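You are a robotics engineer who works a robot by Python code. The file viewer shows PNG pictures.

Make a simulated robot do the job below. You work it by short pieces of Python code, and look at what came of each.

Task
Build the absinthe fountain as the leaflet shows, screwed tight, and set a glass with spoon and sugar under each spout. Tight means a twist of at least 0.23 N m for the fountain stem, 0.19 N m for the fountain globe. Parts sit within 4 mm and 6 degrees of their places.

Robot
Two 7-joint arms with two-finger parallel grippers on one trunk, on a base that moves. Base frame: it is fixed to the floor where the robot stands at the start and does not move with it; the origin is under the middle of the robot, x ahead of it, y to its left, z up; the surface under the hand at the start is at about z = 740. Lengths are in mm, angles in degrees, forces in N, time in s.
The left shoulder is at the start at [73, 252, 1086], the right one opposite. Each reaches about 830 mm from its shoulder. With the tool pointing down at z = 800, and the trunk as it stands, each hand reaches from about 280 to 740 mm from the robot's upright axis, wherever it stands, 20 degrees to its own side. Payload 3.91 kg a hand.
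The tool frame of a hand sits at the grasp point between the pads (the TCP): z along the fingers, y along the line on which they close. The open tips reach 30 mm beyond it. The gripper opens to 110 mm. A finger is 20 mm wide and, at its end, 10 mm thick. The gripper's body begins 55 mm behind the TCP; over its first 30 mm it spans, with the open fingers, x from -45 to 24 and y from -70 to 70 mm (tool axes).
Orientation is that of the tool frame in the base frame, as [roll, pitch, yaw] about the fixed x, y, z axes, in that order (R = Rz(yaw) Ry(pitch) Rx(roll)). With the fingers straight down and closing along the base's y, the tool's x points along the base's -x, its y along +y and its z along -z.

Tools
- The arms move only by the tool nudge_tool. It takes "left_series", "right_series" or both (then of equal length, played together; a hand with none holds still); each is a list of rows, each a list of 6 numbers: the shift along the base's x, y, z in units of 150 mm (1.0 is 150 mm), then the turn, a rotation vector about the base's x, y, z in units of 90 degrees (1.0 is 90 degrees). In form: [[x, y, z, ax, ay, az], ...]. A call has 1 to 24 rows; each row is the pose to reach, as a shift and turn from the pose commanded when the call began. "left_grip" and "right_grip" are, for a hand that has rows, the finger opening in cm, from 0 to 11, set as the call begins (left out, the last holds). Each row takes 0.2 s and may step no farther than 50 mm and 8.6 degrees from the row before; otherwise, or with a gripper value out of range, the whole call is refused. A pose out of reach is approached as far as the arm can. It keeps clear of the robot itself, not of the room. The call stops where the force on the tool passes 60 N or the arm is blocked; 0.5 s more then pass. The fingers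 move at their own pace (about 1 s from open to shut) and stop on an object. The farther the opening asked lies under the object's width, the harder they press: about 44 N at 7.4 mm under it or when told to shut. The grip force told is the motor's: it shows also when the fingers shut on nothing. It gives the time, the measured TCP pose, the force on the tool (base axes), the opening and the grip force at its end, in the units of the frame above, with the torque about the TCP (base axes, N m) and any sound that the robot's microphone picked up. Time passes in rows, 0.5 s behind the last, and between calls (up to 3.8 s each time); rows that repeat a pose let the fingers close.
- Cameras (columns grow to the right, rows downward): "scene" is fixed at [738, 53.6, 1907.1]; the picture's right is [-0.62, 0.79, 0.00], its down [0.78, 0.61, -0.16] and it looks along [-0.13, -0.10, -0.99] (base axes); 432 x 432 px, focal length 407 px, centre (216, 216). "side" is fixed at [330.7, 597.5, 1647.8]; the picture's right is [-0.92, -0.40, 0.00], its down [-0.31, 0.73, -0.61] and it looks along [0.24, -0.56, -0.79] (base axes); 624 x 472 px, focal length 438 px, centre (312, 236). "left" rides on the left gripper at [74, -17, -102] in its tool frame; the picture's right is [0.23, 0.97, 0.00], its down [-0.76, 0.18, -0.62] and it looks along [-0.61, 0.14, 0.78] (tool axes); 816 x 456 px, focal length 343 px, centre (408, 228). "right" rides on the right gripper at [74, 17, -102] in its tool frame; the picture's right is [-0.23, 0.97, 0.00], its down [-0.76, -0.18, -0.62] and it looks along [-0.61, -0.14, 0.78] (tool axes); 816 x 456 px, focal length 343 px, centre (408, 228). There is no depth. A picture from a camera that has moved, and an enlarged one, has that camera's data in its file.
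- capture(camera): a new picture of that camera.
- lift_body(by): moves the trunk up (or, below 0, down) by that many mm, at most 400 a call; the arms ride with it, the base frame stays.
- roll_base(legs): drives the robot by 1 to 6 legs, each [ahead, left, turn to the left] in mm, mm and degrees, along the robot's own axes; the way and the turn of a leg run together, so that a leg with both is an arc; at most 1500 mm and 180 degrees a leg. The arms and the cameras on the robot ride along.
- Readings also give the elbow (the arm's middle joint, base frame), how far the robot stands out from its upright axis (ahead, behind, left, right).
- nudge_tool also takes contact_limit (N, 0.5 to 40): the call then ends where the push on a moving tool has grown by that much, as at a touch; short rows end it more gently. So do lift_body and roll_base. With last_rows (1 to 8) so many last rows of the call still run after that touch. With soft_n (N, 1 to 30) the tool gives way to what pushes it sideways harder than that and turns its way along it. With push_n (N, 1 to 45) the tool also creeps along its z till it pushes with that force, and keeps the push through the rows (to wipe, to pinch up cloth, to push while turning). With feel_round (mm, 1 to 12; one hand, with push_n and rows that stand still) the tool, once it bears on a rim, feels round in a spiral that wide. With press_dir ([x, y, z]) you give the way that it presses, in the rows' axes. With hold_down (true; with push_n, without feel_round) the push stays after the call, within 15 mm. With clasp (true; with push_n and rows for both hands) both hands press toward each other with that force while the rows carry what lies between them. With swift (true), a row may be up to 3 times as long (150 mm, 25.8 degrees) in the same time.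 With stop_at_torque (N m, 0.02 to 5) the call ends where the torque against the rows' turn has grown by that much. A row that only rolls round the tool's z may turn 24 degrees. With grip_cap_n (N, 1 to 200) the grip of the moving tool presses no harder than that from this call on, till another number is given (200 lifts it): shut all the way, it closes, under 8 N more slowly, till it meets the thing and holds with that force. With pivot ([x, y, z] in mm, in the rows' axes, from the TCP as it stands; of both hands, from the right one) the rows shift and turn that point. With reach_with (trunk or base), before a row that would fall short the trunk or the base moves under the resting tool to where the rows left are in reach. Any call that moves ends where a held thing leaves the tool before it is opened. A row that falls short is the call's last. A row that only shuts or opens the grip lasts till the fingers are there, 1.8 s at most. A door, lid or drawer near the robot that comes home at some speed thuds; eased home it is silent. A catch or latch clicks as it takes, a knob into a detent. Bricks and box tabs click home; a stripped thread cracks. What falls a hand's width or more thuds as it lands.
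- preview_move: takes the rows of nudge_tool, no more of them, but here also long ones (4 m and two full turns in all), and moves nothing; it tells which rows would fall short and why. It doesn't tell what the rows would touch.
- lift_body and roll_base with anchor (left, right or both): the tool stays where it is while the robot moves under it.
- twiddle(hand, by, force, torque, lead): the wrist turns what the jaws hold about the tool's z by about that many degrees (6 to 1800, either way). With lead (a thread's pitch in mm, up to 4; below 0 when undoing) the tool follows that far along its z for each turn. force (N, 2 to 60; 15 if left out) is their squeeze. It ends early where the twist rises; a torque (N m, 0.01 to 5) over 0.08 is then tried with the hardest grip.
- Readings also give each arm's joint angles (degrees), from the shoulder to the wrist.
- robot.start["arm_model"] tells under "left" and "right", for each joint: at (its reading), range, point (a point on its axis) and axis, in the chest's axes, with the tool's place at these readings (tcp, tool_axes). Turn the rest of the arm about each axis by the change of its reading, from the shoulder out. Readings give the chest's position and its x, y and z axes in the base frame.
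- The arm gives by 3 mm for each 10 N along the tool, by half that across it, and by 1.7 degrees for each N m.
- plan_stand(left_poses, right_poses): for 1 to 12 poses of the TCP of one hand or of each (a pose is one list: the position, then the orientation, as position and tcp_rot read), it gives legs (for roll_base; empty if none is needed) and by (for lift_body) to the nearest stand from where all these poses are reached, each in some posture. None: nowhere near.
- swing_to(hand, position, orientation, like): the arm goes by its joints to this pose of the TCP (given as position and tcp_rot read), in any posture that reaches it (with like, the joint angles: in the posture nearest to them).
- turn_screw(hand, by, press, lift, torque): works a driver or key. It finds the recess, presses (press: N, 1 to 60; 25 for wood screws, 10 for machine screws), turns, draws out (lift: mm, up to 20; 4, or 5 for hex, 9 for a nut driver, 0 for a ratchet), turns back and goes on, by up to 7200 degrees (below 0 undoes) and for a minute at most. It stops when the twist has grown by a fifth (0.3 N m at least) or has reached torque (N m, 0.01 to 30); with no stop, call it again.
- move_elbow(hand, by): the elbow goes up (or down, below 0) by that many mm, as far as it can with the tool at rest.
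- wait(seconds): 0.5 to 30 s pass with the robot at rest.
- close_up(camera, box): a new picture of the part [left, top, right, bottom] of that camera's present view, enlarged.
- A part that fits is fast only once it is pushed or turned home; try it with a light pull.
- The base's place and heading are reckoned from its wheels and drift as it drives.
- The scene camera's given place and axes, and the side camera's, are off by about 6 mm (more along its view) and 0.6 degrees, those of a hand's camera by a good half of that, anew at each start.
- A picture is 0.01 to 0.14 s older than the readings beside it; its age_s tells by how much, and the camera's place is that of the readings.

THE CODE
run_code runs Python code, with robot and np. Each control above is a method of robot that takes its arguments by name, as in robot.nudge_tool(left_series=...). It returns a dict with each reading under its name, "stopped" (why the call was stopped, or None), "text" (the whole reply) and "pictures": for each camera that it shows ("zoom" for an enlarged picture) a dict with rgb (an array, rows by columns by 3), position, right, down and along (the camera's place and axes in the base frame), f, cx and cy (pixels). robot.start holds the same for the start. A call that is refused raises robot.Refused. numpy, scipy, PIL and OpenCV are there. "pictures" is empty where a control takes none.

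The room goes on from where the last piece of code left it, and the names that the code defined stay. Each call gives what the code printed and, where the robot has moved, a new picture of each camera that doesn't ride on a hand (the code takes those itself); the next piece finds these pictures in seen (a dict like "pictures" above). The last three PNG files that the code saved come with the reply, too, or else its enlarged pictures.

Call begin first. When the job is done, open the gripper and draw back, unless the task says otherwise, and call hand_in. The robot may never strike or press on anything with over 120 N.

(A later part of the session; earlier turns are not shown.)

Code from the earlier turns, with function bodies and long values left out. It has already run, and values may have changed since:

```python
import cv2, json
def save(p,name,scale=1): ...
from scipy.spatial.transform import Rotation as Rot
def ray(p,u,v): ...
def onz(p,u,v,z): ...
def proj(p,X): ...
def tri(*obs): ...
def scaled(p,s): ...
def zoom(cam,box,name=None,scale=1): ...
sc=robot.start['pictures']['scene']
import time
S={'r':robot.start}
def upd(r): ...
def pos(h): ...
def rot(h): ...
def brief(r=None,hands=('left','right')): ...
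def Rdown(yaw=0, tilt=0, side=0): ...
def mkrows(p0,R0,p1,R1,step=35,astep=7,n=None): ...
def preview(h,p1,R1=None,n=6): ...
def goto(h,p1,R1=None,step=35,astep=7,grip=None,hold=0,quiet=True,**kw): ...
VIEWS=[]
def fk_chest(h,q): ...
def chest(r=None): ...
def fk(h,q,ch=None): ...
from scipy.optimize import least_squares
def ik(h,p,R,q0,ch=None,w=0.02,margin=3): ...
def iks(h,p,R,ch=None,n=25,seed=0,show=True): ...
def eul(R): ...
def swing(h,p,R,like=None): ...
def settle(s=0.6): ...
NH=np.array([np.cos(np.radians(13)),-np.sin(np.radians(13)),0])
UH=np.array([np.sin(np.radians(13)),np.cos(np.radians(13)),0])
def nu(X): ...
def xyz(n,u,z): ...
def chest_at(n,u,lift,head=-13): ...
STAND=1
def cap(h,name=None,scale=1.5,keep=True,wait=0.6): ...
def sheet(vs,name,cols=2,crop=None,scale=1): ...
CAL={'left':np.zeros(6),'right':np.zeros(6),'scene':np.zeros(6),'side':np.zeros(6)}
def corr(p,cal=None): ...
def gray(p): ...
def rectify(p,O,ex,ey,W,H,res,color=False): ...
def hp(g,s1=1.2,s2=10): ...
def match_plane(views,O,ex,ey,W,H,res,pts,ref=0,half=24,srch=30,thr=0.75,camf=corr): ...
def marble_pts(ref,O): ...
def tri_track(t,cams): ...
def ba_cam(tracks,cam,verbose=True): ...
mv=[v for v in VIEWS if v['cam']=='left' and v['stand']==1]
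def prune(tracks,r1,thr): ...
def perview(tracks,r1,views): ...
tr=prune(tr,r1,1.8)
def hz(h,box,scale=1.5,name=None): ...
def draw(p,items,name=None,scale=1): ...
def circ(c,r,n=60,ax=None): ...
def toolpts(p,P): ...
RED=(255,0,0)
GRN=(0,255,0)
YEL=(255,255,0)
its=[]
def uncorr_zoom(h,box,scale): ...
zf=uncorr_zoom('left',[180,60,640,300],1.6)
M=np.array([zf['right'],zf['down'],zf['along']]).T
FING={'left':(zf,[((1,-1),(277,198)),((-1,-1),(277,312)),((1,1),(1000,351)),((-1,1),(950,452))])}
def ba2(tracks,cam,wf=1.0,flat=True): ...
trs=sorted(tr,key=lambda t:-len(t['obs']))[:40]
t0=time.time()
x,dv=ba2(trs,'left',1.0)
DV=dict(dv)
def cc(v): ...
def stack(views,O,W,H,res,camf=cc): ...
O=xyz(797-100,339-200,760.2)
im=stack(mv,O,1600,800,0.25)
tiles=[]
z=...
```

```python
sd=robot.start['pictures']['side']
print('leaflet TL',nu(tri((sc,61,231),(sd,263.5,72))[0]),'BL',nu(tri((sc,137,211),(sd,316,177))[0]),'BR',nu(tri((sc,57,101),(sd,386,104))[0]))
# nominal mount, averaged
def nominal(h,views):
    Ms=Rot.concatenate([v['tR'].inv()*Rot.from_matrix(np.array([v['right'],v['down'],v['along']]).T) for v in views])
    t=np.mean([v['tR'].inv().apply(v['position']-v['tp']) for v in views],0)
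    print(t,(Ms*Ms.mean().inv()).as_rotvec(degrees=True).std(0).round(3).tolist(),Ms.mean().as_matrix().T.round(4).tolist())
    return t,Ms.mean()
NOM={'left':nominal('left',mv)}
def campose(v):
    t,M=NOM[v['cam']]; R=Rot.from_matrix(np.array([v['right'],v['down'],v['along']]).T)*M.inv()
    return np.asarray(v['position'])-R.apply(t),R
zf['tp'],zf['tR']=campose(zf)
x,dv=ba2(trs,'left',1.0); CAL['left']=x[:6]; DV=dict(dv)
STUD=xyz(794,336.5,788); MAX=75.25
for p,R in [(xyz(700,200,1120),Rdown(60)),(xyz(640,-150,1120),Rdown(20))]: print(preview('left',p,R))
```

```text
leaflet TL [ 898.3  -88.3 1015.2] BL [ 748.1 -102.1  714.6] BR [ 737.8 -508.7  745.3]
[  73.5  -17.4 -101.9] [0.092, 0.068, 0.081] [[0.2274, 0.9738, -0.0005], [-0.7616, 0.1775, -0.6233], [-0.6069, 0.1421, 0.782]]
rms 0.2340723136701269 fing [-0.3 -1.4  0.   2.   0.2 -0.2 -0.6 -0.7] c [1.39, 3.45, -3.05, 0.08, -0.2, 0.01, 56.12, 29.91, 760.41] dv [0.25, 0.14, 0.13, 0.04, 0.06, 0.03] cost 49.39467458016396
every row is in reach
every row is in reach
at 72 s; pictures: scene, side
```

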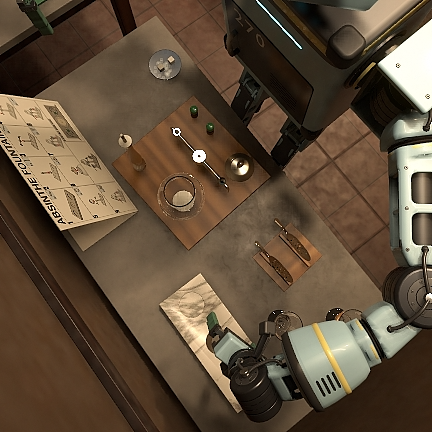

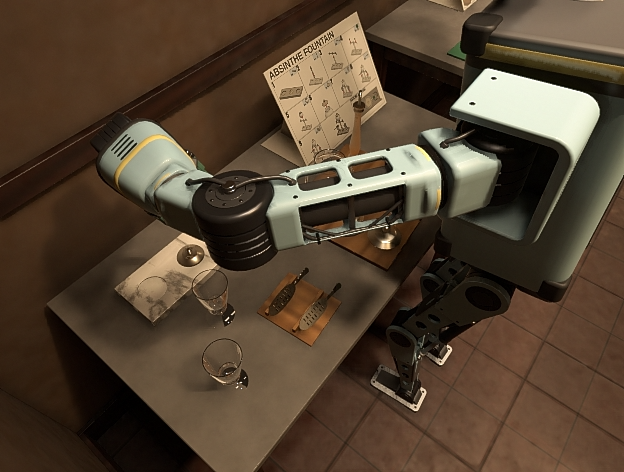

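```python
def cap(h,name=None,scale=1.5,keep=True,wait=0.6):
    if wait: settle(wait)
    r=robot.capture(camera=h); p=dict(r['pictures'][h]); p['cam']=h; p['stand']=STAND
    if h in NOM: p['tp'],p['tR']=campose(p)
    elif h in('left','right'): p['tp']=pos(h); p['tR']=rot(h)
    if keep: VIEWS.append(p)
    if name: save(p,name,scale)
    return p
def hz(h,box,scale=1.5,name=None):
    z=dict(robot.close_up(camera=h,box=[int(round(b)) for b in box])['pictures']['zoom']); z['cam']=h; z['stand']=STAND
    if h in NOM: z['tp'],z['tR']=campose(z)
    elif h in('left','right'): z['tp']=pos(h); z['tR']=rot(h)
    if scale!=1: z=scaled(z,scale)
    z=corr(z); z['corrected']=True
    if name: save(z,name)
    return z
def look(h,X,size,scale=1.0,name=None,aspect=None):
    # enlarged picture of the region of 'size' mm round the point X
    p=corr(cap(h,keep=False,wait=0)); uv=proj(p,X); d=(np.asarray(X)-p['position'])@p['along']
    H,W=p['rgb'].shape[:2]; hh=max(size/2*p['f']/d,H/14); ww=hh*W/H
    hh=min(hh,H/2);ww=min(ww,W/2)
    cu=np.clip(uv[0],ww,W-ww);cv_=np.clip(uv[1],hh,H-hh)
    return hz(h,[cu-ww,cv_-hh,cu+ww,cv_+hh],scale,name)
print(preview('right',xyz(520,-520,1250),Rdown(-50)))
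goto('right',xyz(520,-520,1250),Rdown(-50))
goto('left',xyz(700,200,1120),Rdown(40))
STEM=xyz(659,-189,950)
SV=[]
for p,R in [(xyz(600,-150,1080),Rdown(-13)),(xyz(650,-215,1060),Rdown(77)),(xyz(660,-150,1060),Rdown(200))]:
    t=preview('left',p,R)
    if 'every row' not in t: print(t); continue
    goto('left',p,R); v=cap('left'); SV.append(look('left',STEM-[0,0,40],190)); print(S['r']['left_joint angles'],nu(S['r']['left_elbow']))
sheet(VIEWS[-len(SV):],'a.png',2,300); sheet(SV,'b.png',2)
```

```text
right hand would fall short: row 6 (row 6: joint 1, 6 at its end (1 is at the shoulder); short by 6.0 mm and 0.0 degrees; another posture of the arm reaches the last pose; with reach_with the robot looks for a place from which the rows are in reach)
goto right err [-4.6 -1.2  1.1] 0.3

goto left err [-0.4  0.5  4. ] 0.42

[105.1, 2.7, -96.2, 95.9, -82.4, 83.3, -88.1] [ 581.1  156.1 1303.5]
[104.4, -11.0, -101.0, 71.1, -78.9, 80.7, -9.5] [ 568.5   79.5 1294.3]
[112.0, -1.8, -110.0, 82.8, -72.0, 72.4, 112.1] [ 575.1  134.2 1332.9]
at 87 s; pictures: scene, side, a.png, b.png
```

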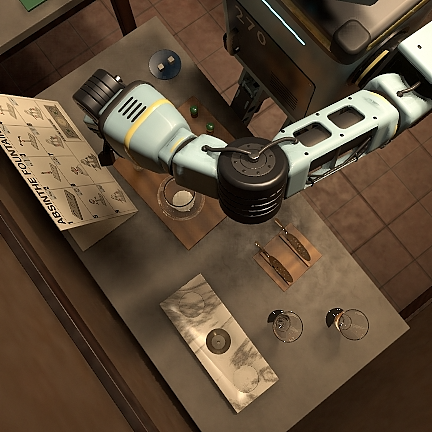

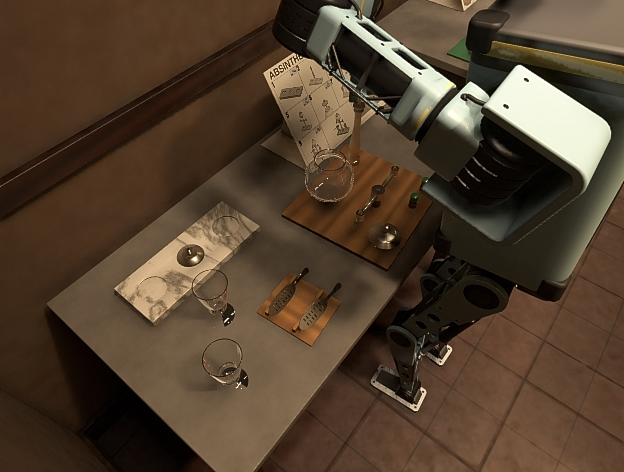

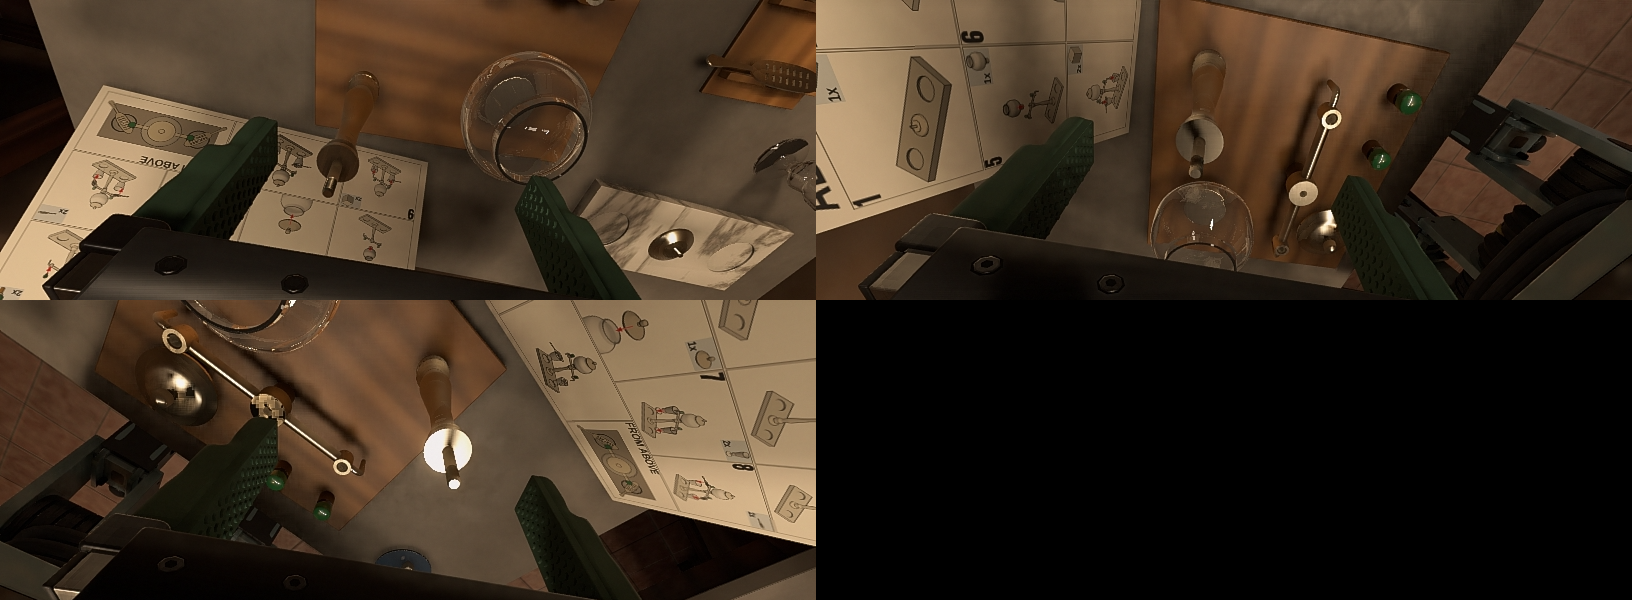

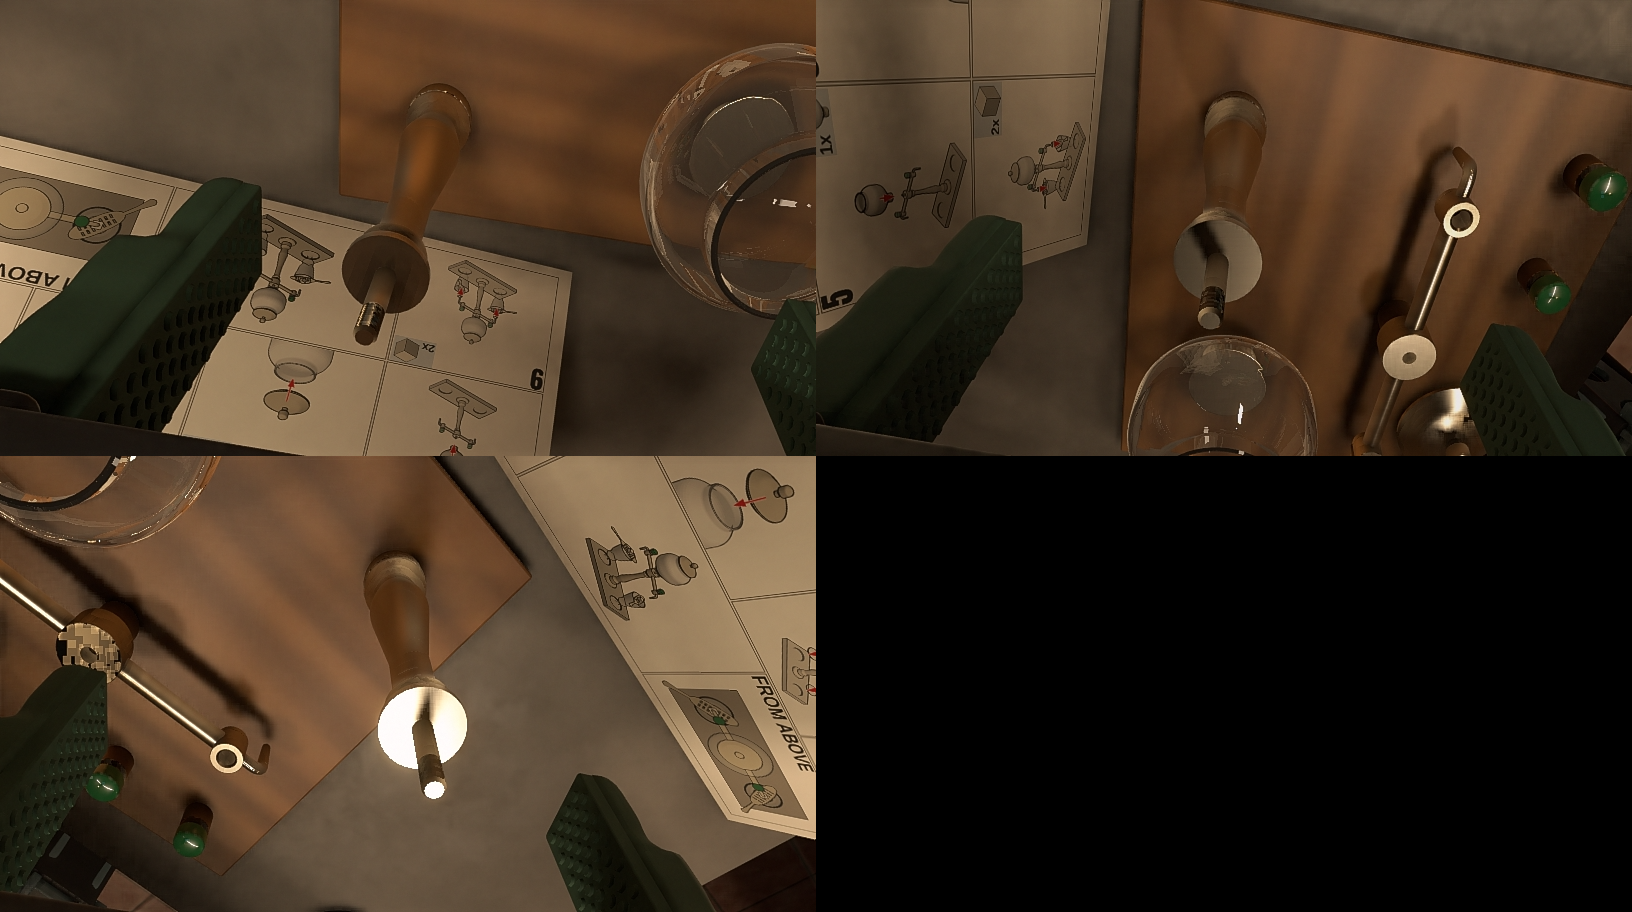

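```python
from scipy.ndimage import map_coordinates
def fitcircle(views,c,r,tol=(2.5,1.2,0.7),fixz=False,fixr=False,mode='edge',sign=0,verbose=True,ax=None,arc=None):
    x=np.r_[np.asarray(c,float),r]; th=np.linspace(0,2*np.pi,90,endpoint=False); D=np.c_[np.cos(th),np.sin(th),0*th]
    if ax is not None: D=Rot.align_vectors([ax],[[0,0,1]])[0].apply(D)
    G=[[cv2.GaussianBlur(np.log(np.asarray(v['rgb'])[...,k].astype(np.float32)+12),(0,0),1.0) for k in range(3)] for v in views]
    for T in tol:
        obs=[]
        for v,g in zip(views,G):
            s=np.linspace(-T,T,41); P=x[:3]+D[:,None,:]*(x[3]+s)[None,:,None]; uv=proj(v,P)-0.5
            pr=np.array([map_coordinates(ch,[uv[...,1],uv[...,0]],order=1,cval=np.nan) for ch in g])
            if mode=='edge':
                gr=np.gradient(pr,axis=2); sc_=np.linalg.norm(gr,axis=0) if sign==0 else sign*gr.sum(0)
            else: sc_=-pr.sum(0); sc_=sc_-np.nanmedian(sc_,1,keepdims=True)
            ok=~np.isnan(sc_).any(1); sc_=np.nan_to_num(sc_); k=sc_.argmax(1); m=sc_.max(1)
            ok&=(k>0)&(k<40)
            if ok.sum()<5: continue
            ok&=m>0.35*np.percentile(m[ok],75)
            if arc is not None: ok&=arc(v,D)
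            obs.append((v,uv[np.arange(90),k][ok]+0.5))
        nrm=np.array([0,0,1.]) if ax is None else np.asarray(ax)/np.linalg.norm(ax)
        def res(y):
            out=[]
            for v,U in obs:
                d=np.asarray(v['along'])+np.outer((U[:,0]-v['cx'])/v['f'],v['right'])+np.outer((U[:,1]-v['cy'])/v['f'],v['down'])
                P=v['position']+d*(((y[:3]-v['position'])@nrm)/(d@nrm))[:,None]
                out.append(np.linalg.norm(P-y[:3],axis=1)-y[3])
            return np.r_[np.concatenate(out),(y[2]-c[2])*(300 if fixz else 1e-3),(y[3]-r)*(300 if fixr else 1e-3)]
        s=least_squares(res,x,loss='soft_l1',f_scale=0.15); x=s.x
    if verbose: print('circle nu',nu(x[:3]).round(2).tolist(),'r',round(x[3],2),'n',[len(U) for _,U in obs],'mad',round(float(np.median(np.abs(s.fun))),2))
    return x[:3],x[3]
sh,e=tri((SV[0],386,271),(SV[1],402,262),(SV[2],422,271)); print('shoulder',nu(sh),e)
tp,e=tri((SV[0],366,335),(SV[1],394,318),(SV[2],434,333)); print('tip',nu(tp),e)
ft,e=tri((SV[0],440,115),(SV[1],419,122),(SV[2],395,127)); print('foot',nu(ft),e)
sh,rs=fitcircle(SV,sh,17)
hub,e=tri((SV[1],1409-816,357),(SV[2],89,654-456)); print('hub',nu(hub),e)
t1,e=tri((SV[1],1461-816,219),(SV[2],226,758-456)); print('tap1',nu(t1),e)
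sheet([{'rgb':draw(v,[(circ(sh,rs),GRN,'line'),([sh,tp,ft],RED),(circ([sh[0],sh[1],750],17),YEL,'line')])} for v in SV],'b.png',2)
```

```text
shoulder [ 659.3 -190.1  951.3] [1.7, 1.6, 1.4]
tip [ 659.5 -190.2  994.2] [0.9, 1.0, 1.0]
foot [ 660.1 -190.6  752.6] [1.6, 1.3, 1.0]
circle nu [660.08, -191.13, 950.96] r 16.3 n [70, 29, 82] mad 0.14
hub [518.3 -86.4 810. ] [0.7, 0.7]
tap1 [ 523.4 -181.7  809.9] [0.4, 0.4]
at 87 s; pictures: b.png
```

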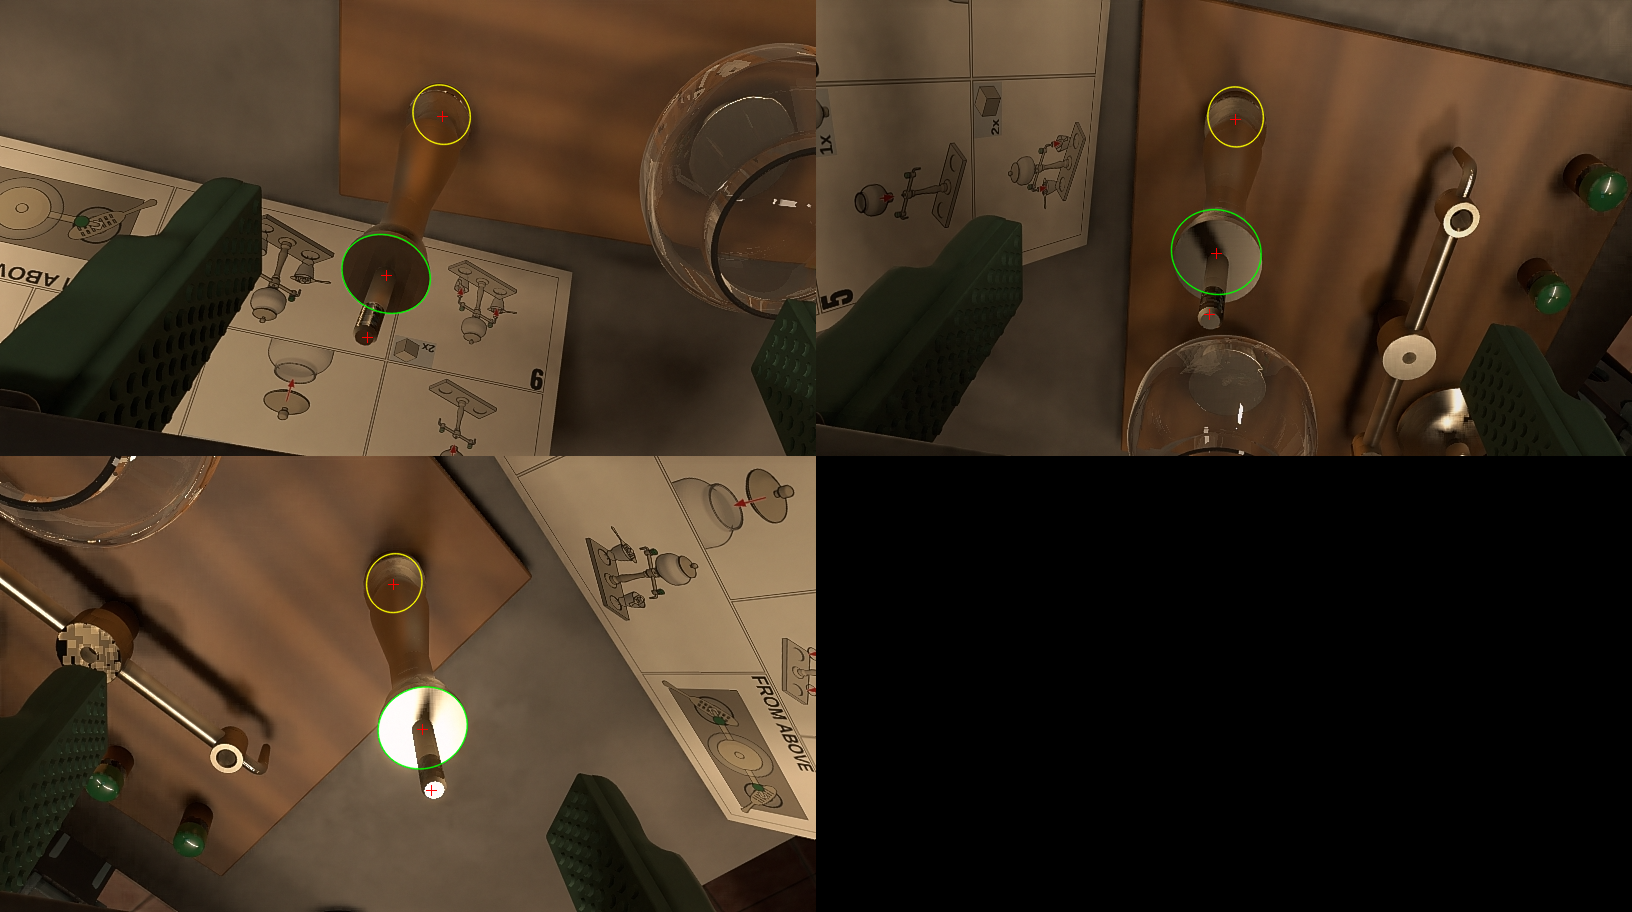

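```python
def rel(h,dp=(0,0,0),drv=(0,0,0),n=None,step=30,astep=7,grip=None,hold=0,**kw):
    dp=np.asarray(dp,float);drv=np.asarray(drv,float)
    if n is None: n=max(1,int(np.ceil(max(np.linalg.norm(dp)/step,np.linalg.norm(drv)/astep))))
    rows=[[float(a) for a in list(dp*k/n/150)+list(drv*k/n/90)] for k in range(1,n+1)]
    rows+= [rows[-1]]*hold
    a={h+'_series':rows}
    if grip is not None: a[h+'_grip']=float(grip)
    r=upd(robot.nudge_tool(**a,**kw))
    if r['stopped']: print('STOP:',r['stopped'])
    return r
def st(h='left'):
    r=S['r']; print(h,'nu',nu(r[h+'_position']).round(1).tolist(),r[h+'_tcp_rot'],'F',r[h+'_wrist_force'],'T',r[h+'_ft_torque'],'w',r[h+'_grip_width'],'gf',r[h+'_finger_force'],'q',r[h+'_joint angles'],'elb',nu(r[h+'_elbow']).round(0).tolist())
    for k in r:
        if 'sound' in k or 'heard' in k: print(k,r[k])
def best(h):
    v=cap(h,keep=False); 
    if h not in NOM: return pos(h),rot(h)
    return (v['tp']+pos(h))/2, Rot.concatenate([v['tR'],rot(h)]).mean()
def fine(h,p,R,tolp=0.8,tola=0.25,it=2,**kw):
    for i in range(it):
        p0,R0=best(h); e=np.asarray(p)-p0; a=(R*R0.inv()).as_rotvec(degrees=True)
        if np.linalg.norm(e)<tolp and np.linalg.norm(a)<tola: break
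        rel(h,e,a,**kw)
STEM=xyz(659.5,-190.3,951)
Rg=Rdown(90)
goto('left',STEM+[0,0,90],Rg,grip=7); fine('left',STEM+[0,0,90],Rg)
goto('left',STEM+[0,0,40],Rg); fine('left',STEM+[0,0,40],Rg); settle(); st()
z=look('left',STEM,110,1.5)
c,r_=fitcircle([z],STEM,16.0,fixz=True)
print('in tool',z['tR'].inv().apply(c-z['tp']))
draw(z,[(circ(c,r_),GRN,'line'),(toolpts(z,[[0,0,k] for k in (-3,40,240)]),RED)],'a.png')
```

```text
left nu [660.1, -189.6, 992.2] [180.0, 0.0, -90.0] F [-0.2, -0.3, 0.1] T [-0.02, 0.04, -0.01] w 70.1 gf 0.0 q [99.5, -8.2, -107.3, 72.8, -82.4, 73.9, 2.4] elb [573.0, 96.0, 1263.0]
circle nu [658.65, -189.48, 951.0] r 16.3 n [76] mad 0.03
in tool [-0.9  1.4 40.4]
at 95 s; pictures: scene, side, a.png
```

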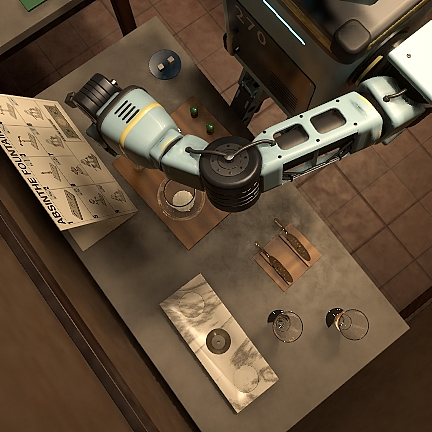

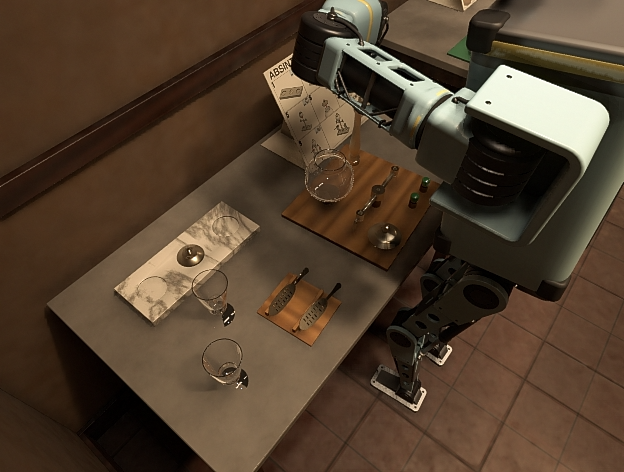

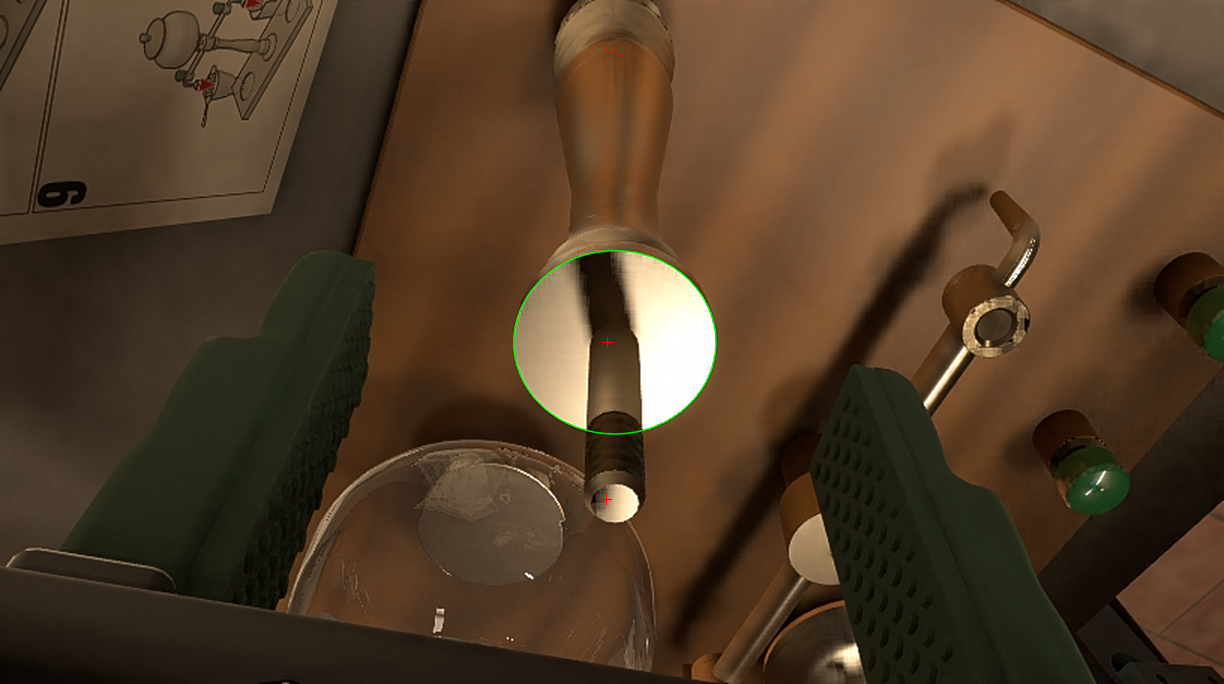

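```python
d=z['tR'].apply([-0.9,1.4,0])
rel('left',d+[0,0,-44],contact_limit=8,step=12); st()
rel('left',grip=0,hold=2); settle(); st()
z=look('left',STEM-[0,0,60],170,1.5,'a.png')
c,r_=fitcircle([z],STEM,16.3,fixr=True)
print('in tool',z['tR'].inv().apply(c-z['tp']))
```

```text
left nu [658.2, -188.9, 948.6] [180.0, 0.0, -90.0] F [0.6, 0.4, 0.1] T [0.02, 0.0, -0.02] w 70.1 gf 0.2 q [95.2, -9.1, -110.2, 70.9, -85.2, 70.6, 2.4] elb [576.0, 92.0, 1240.0]
left nu [658.3, -188.9, 948.3] [180.0, 0.0, -90.0] F [1.3, 0.0, 1.0] T [-0.03, 0.06, 0.0] w 30.8 gf 44.3 q [95.2, -9.1, -110.2, 70.9, -85.2, 70.6, 2.4] elb [574.0, 94.0, 1240.0]
circle nu [657.52, -188.34, 950.41] r 16.3 n [41] mad 0.19
in tool [-0.3 -0.1 -2.9]
at 99 s; pictures: scene, side, a.png
```

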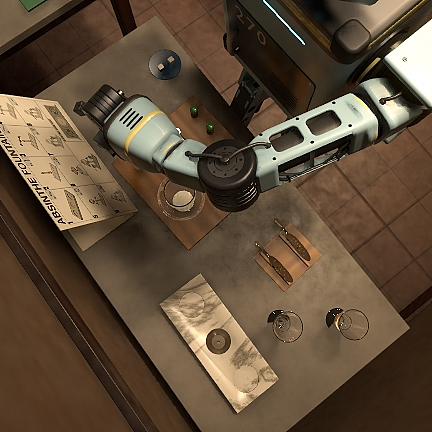

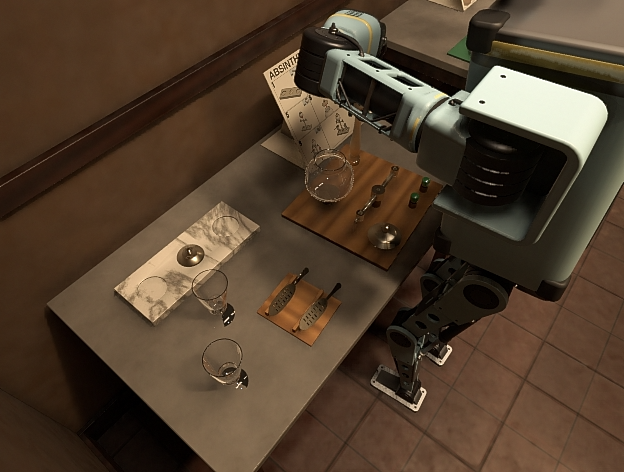

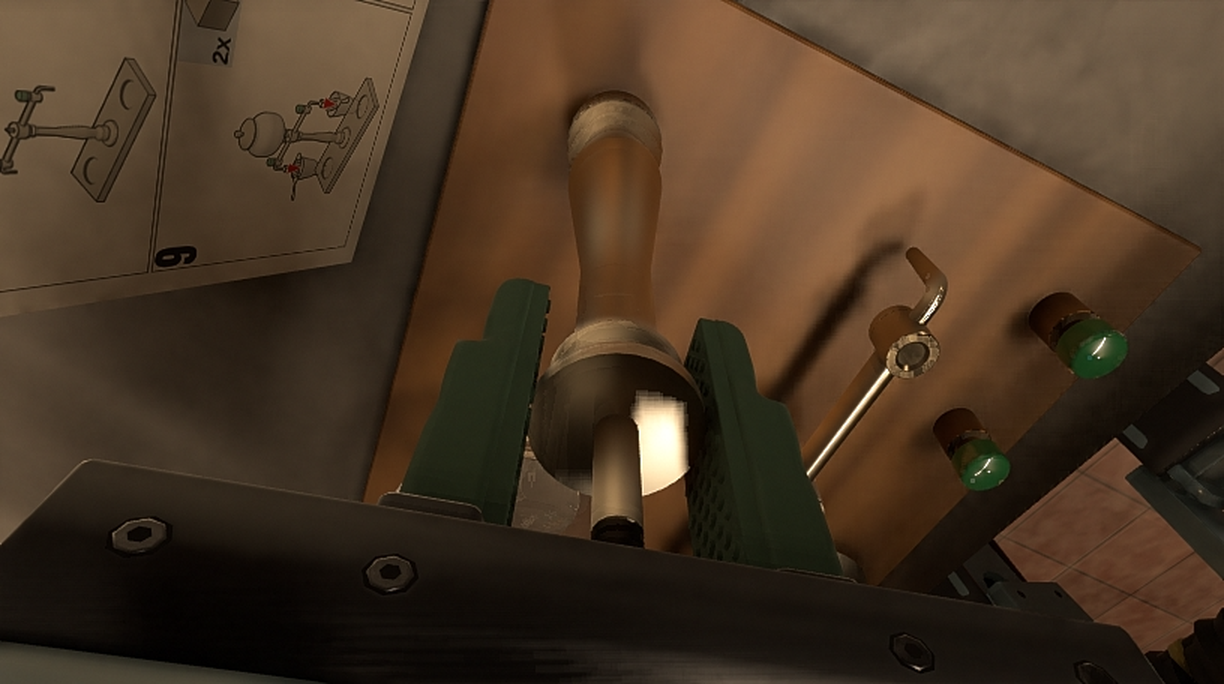

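```python
zpick=z
rel('left',[0,0,12],step=4,contact_limit=20); r=settle(1); st()
rel('left',[0,0,38],step=6,contact_limit=20); r=settle(1); st(); print(r['text'])
z=look('left',STEM-[0,0,100],170,1.5,'a.png')
zs=zoom('side',[330,110,385,175],'b.png',1.5)
```

```text
left nu [658.3, -190.1, 960.1] [180.0, 0.0, -90.0] F [1.0, 0.9, -3.3] T [0.05, 0.02, 0.02] w 30.8 gf 44.1 q [96.3, -8.9, -109.3, 71.5, -84.5, 71.6, 2.5] elb [576.0, 91.0, 1248.0]
left nu [658.0, -188.5, 997.7] [180.0, 0.0, -90.0] F [0.3, -0.7, -3.9] T [0.03, 0.0, -0.02] w 30.8 gf 44.8 q [99.9, -7.7, -106.7, 73.9, -82.5, 74.4, 3.0] elb [578.0, 99.0, 1267.0]
t: 103.9
left_position: [598.7, -331.7, 997.7]
left_tcp_rot: [180.0, 0.0, -90.0]
left_wrist_force: [0.3, -0.7, -3.9]
left_mean force: [0.04, 0.19, -3.36]
left_ft_torque: [0.03, 0.0, -0.02]
left_grip_width: 30.8
left_finger_force: 44.8
left_joint angles: [99.9, -7.7, -106.7, 73.9, -82.5, 74.4, 3.0]
left_elbow: [585.4, -33.4, 1266.6]
right_position: [394.2, -622.5, 1249.9]
right_tcp_rot: [179.9, 0.2, 130.2]
right_wrist_force: [0.2, -0.2, -0.3]
right_mean force: [-0.03, 0.06, -0.09]
right_ft_torque: [-0.01, -0.06, -0.01]
right_grip_width: 109.8
right_finger_force: 0.1
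right_joint angles: [159.3, 85.4, -119.9, 119.5, -69.2, 115.2, -105.5]
right_elbow: [133.5, -712.8, 1298.4]
trunk travel left (down, up): [-513.0, 1.0]
robot x, y, heading: [221.6, -134.9, -12.9]
stands out: [469.0, 280.0, 314.0, 650.0]
chest position: [208.2, -130.8, 1262.2]
chest axes: [[0.9672, -0.2208, -0.1252], [0.2226, 0.9749, 0.0], [0.1221, -0.0279, 0.9921]]
at 104 s; pictures: scene, side, a.png, b.png
```

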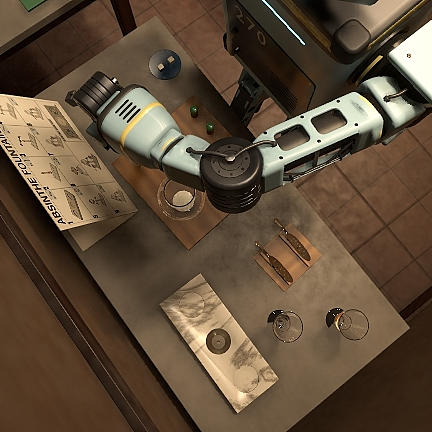

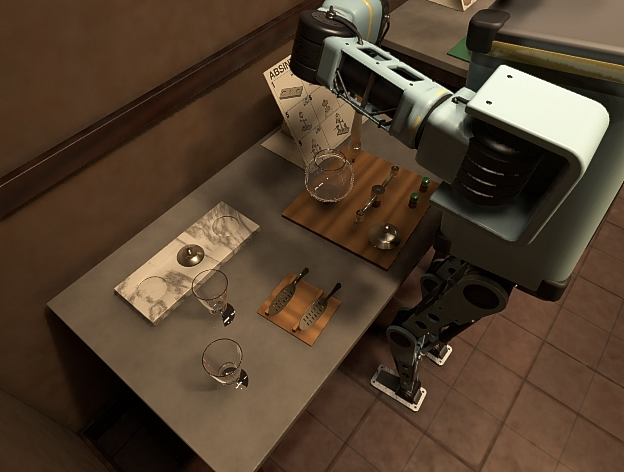

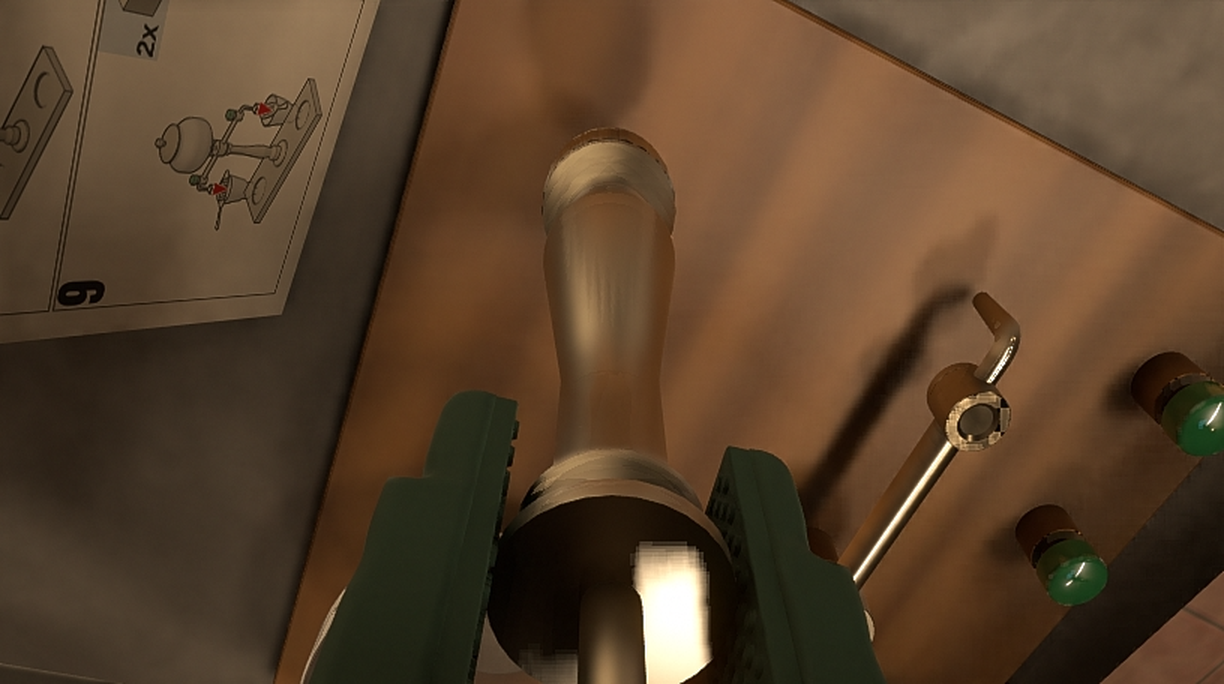

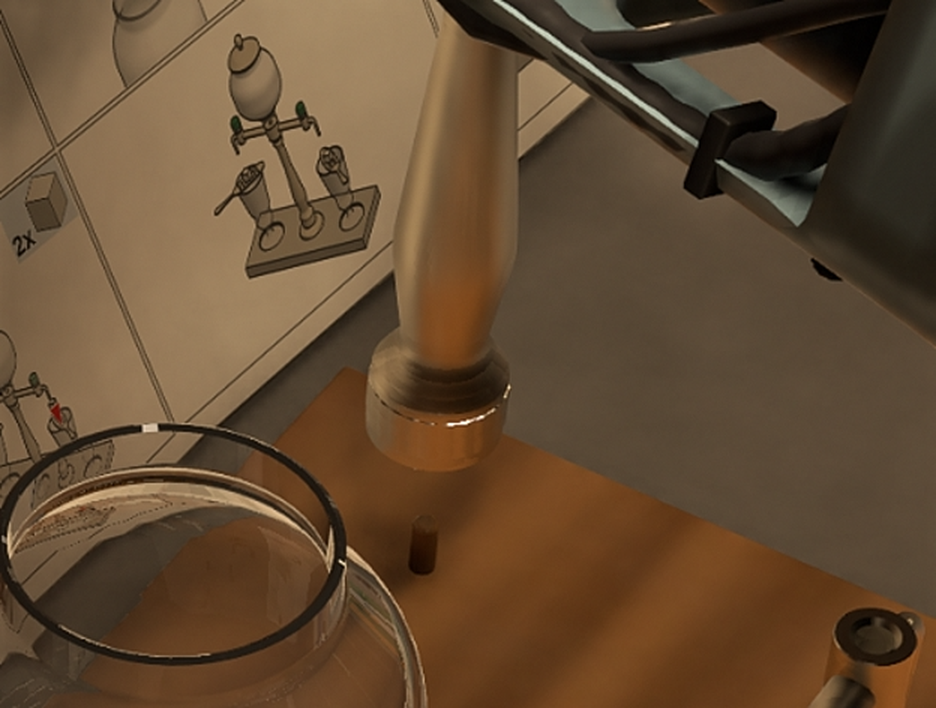

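```python
goto('left',xyz(659,-189,1160),Rg,step=25)
Rp=Rdown(150)
print(preview('left',xyz(794,336.5,1160),Rp))
goto('left',xyz(794,336.5,1160),Rp,step=25,astep=5)
P=xyz(794,336.5,788+25+198)
goto('left',P,Rp,step=20); fine('left',P,Rp); settle(); st()
z=look('left',STUD+[0,0,10],100,1.5)
draw(z,[(circ(toolpts(z,[0,0,198]),17),GRN,'line'),(circ(toolpts(z,[0,0,180]),17),GRN,'line'),(circ(xyz(794,336.5,760.3),34),YEL,'line'),(circ(xyz(794,336.5,772),18),YEL,'line')],'a.png')
zs=zoom('side',[165,215,220,275],'b.png',1.5)
```

```text
every row is in reach
goto left err [-2.   1.7 -1.7] 0.22

goto left err [ 2.4 -2.7  2.7] 0.24

left nu [792.3, 335.1, 1010.6] [-179.9, 0.0, -30.4] F [0.2, 1.4, -3.1] T [-0.01, 0.01, -0.02] w 30.8 gf 43.5 q [101.0, 46.9, -108.9, 65.8, -81.0, 76.7, 0.0] elb [498.0, 393.0, 1270.0]
at 116 s; pictures: scene, side, a.png, b.png
```

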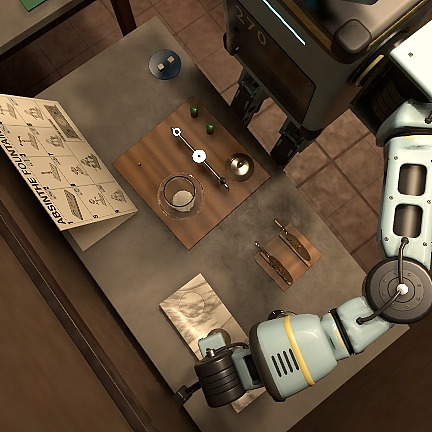

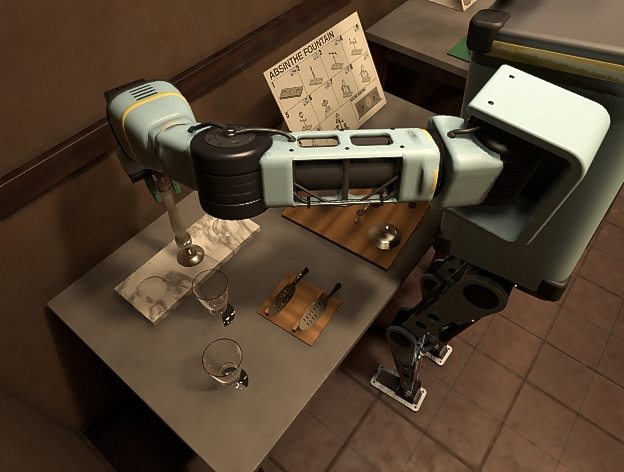

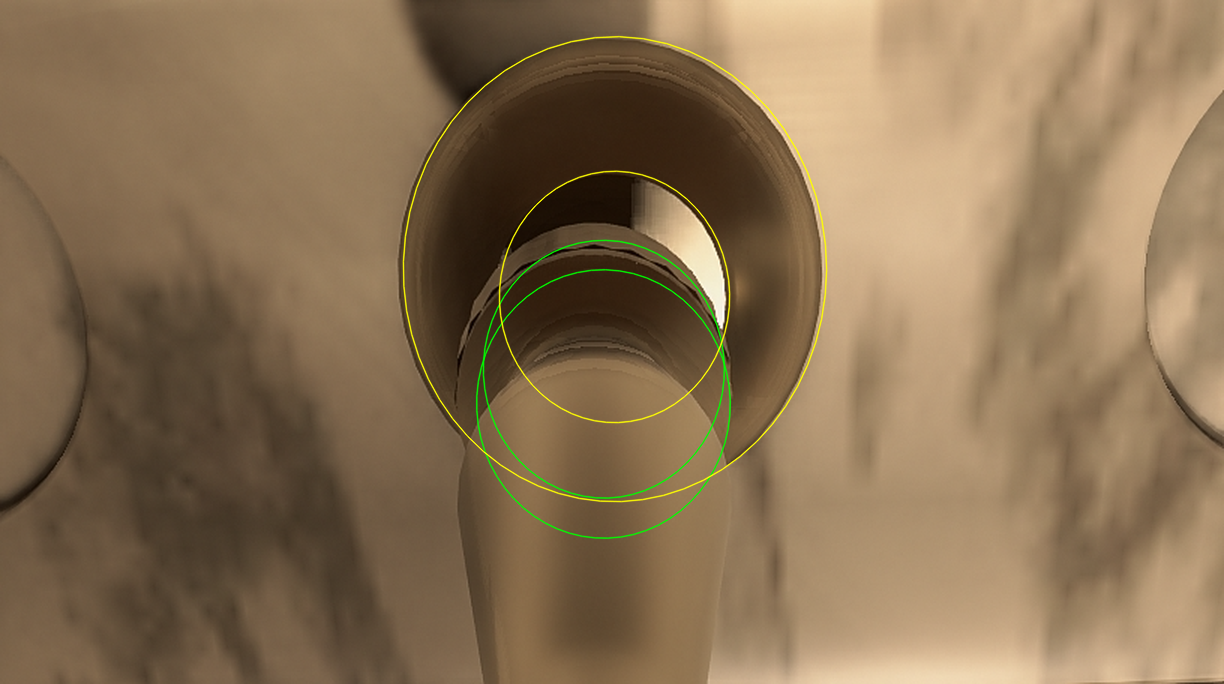

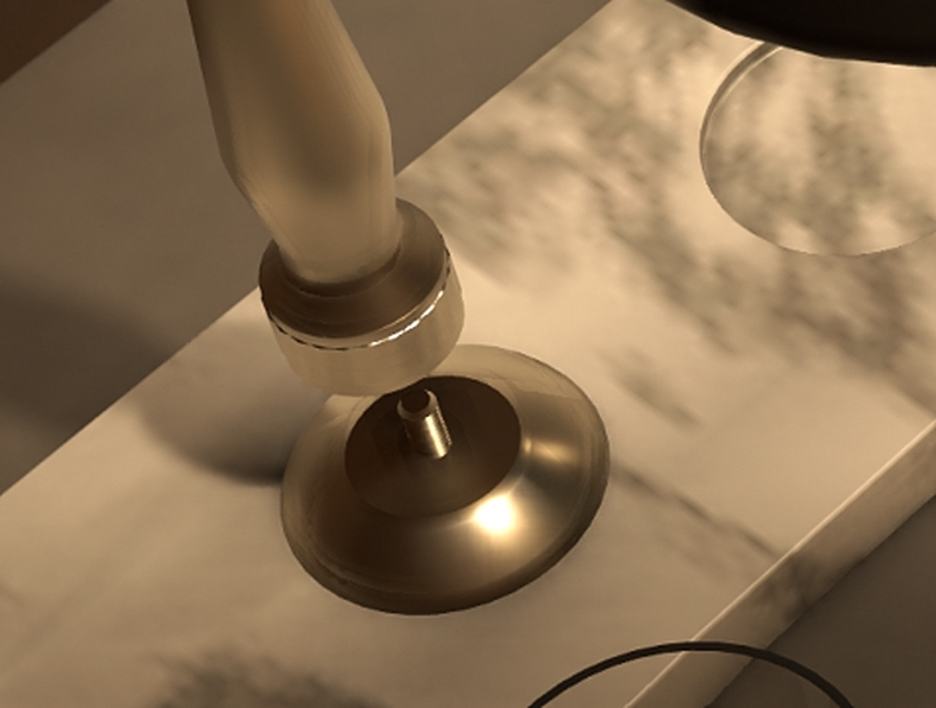

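```python
def neararc(lim=0.0):
    def f(v,D):
        d=-np.asarray(v['down'])[:2]; d=d/np.linalg.norm(d); 
        return D[:,:2]@d>lim
    return f
def foot_err(z,zt=198,rf=18.2):
    fl,_=fitcircle([z],xyz(794,336.5,760.4),34,fixz=True,arc=neararc(-0.6))
    f0=toolpts(z,[0,0,zt])
    fo,r_=fitcircle([z],f0,rf,fixz=True,fixr=True,arc=neararc(0.25),tol=(3,1.2,0.6))
    print('foot in tool',z['tR'].inv().apply(fo-z['tp']),'flange-foot nu',nu(fl-fo))
    draw(z,[(circ(fo,r_),GRN,'line'),(circ(fl,34),YEL,'line')],'a.png')
    return fl-fo
e=foot_err(z)
```

```text
circle nu [793.7, 337.3, 760.4] r 34.03 n [56] mad 0.03
circle nu [794.4, 339.29, 812.09] r 18.2 n [36] mad 0.03
foot in tool [  0.6  -1.6 198. ] flange-foot nu [ -0.7  -2.  -51.7]
at 116 s; pictures: a.png
```

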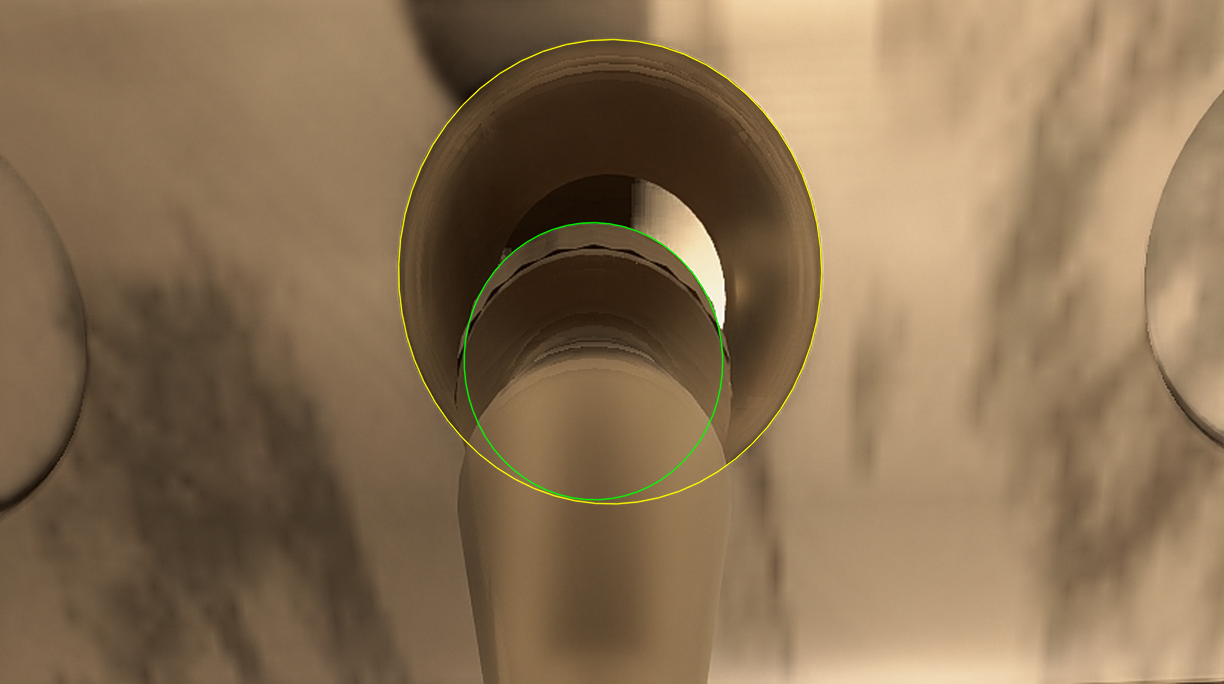

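```python
def align_stem(z,e,dz):
    Rm=Rot.concatenate([z['tR'],rot('left')]).mean()
    a=Rm.apply([0.9,-1.5,201]); a/=np.linalg.norm(a)
    rv=np.degrees(np.cross(a,[0,0,-1]))
    shift=np.cross(np.radians(rv),a*198)
    print('lean',rv.round(2).tolist(),'cam tp',nu(z['tp']),'tp',nu(pos('left')))
    rel('left',np.r_[e[:2]-shift[:2],dz],rv,step=8)
align_stem(z,e,-16); settle(); st()
z=look('left',STUD+[0,0,10],100,1.5); e=foot_err(z)
zs=zoom('side',[165,215,220,275],'b.png',1.5)
```

```text
lean [-0.43, 0.49, 0.0] cam tp [ 793.4  336.9 1010.1] tp [ 792.3  335.1 1010.6]
left nu [794.6, 336.4, 993.3] [179.6, 0.3, -30.3] F [0.8, 0.0, -3.5] T [0.01, 0.03, 0.0] w 30.8 gf 44.5 q [99.0, 46.2, -108.7, 64.0, -80.7, 75.5, -1.1] elb [501.0, 391.0, 1257.0]
circle nu [794.54, 336.7, 760.4] r 34.04 n [59] mad 0.04
circle nu [792.21, 338.18, 795.46] r 18.2 n [28] mad 0.16
foot in tool [ -2.   -0.5 198. ] flange-foot nu [  2.3  -1.5 -35.1]
at 117 s; pictures: scene, side, a.png, b.png
```

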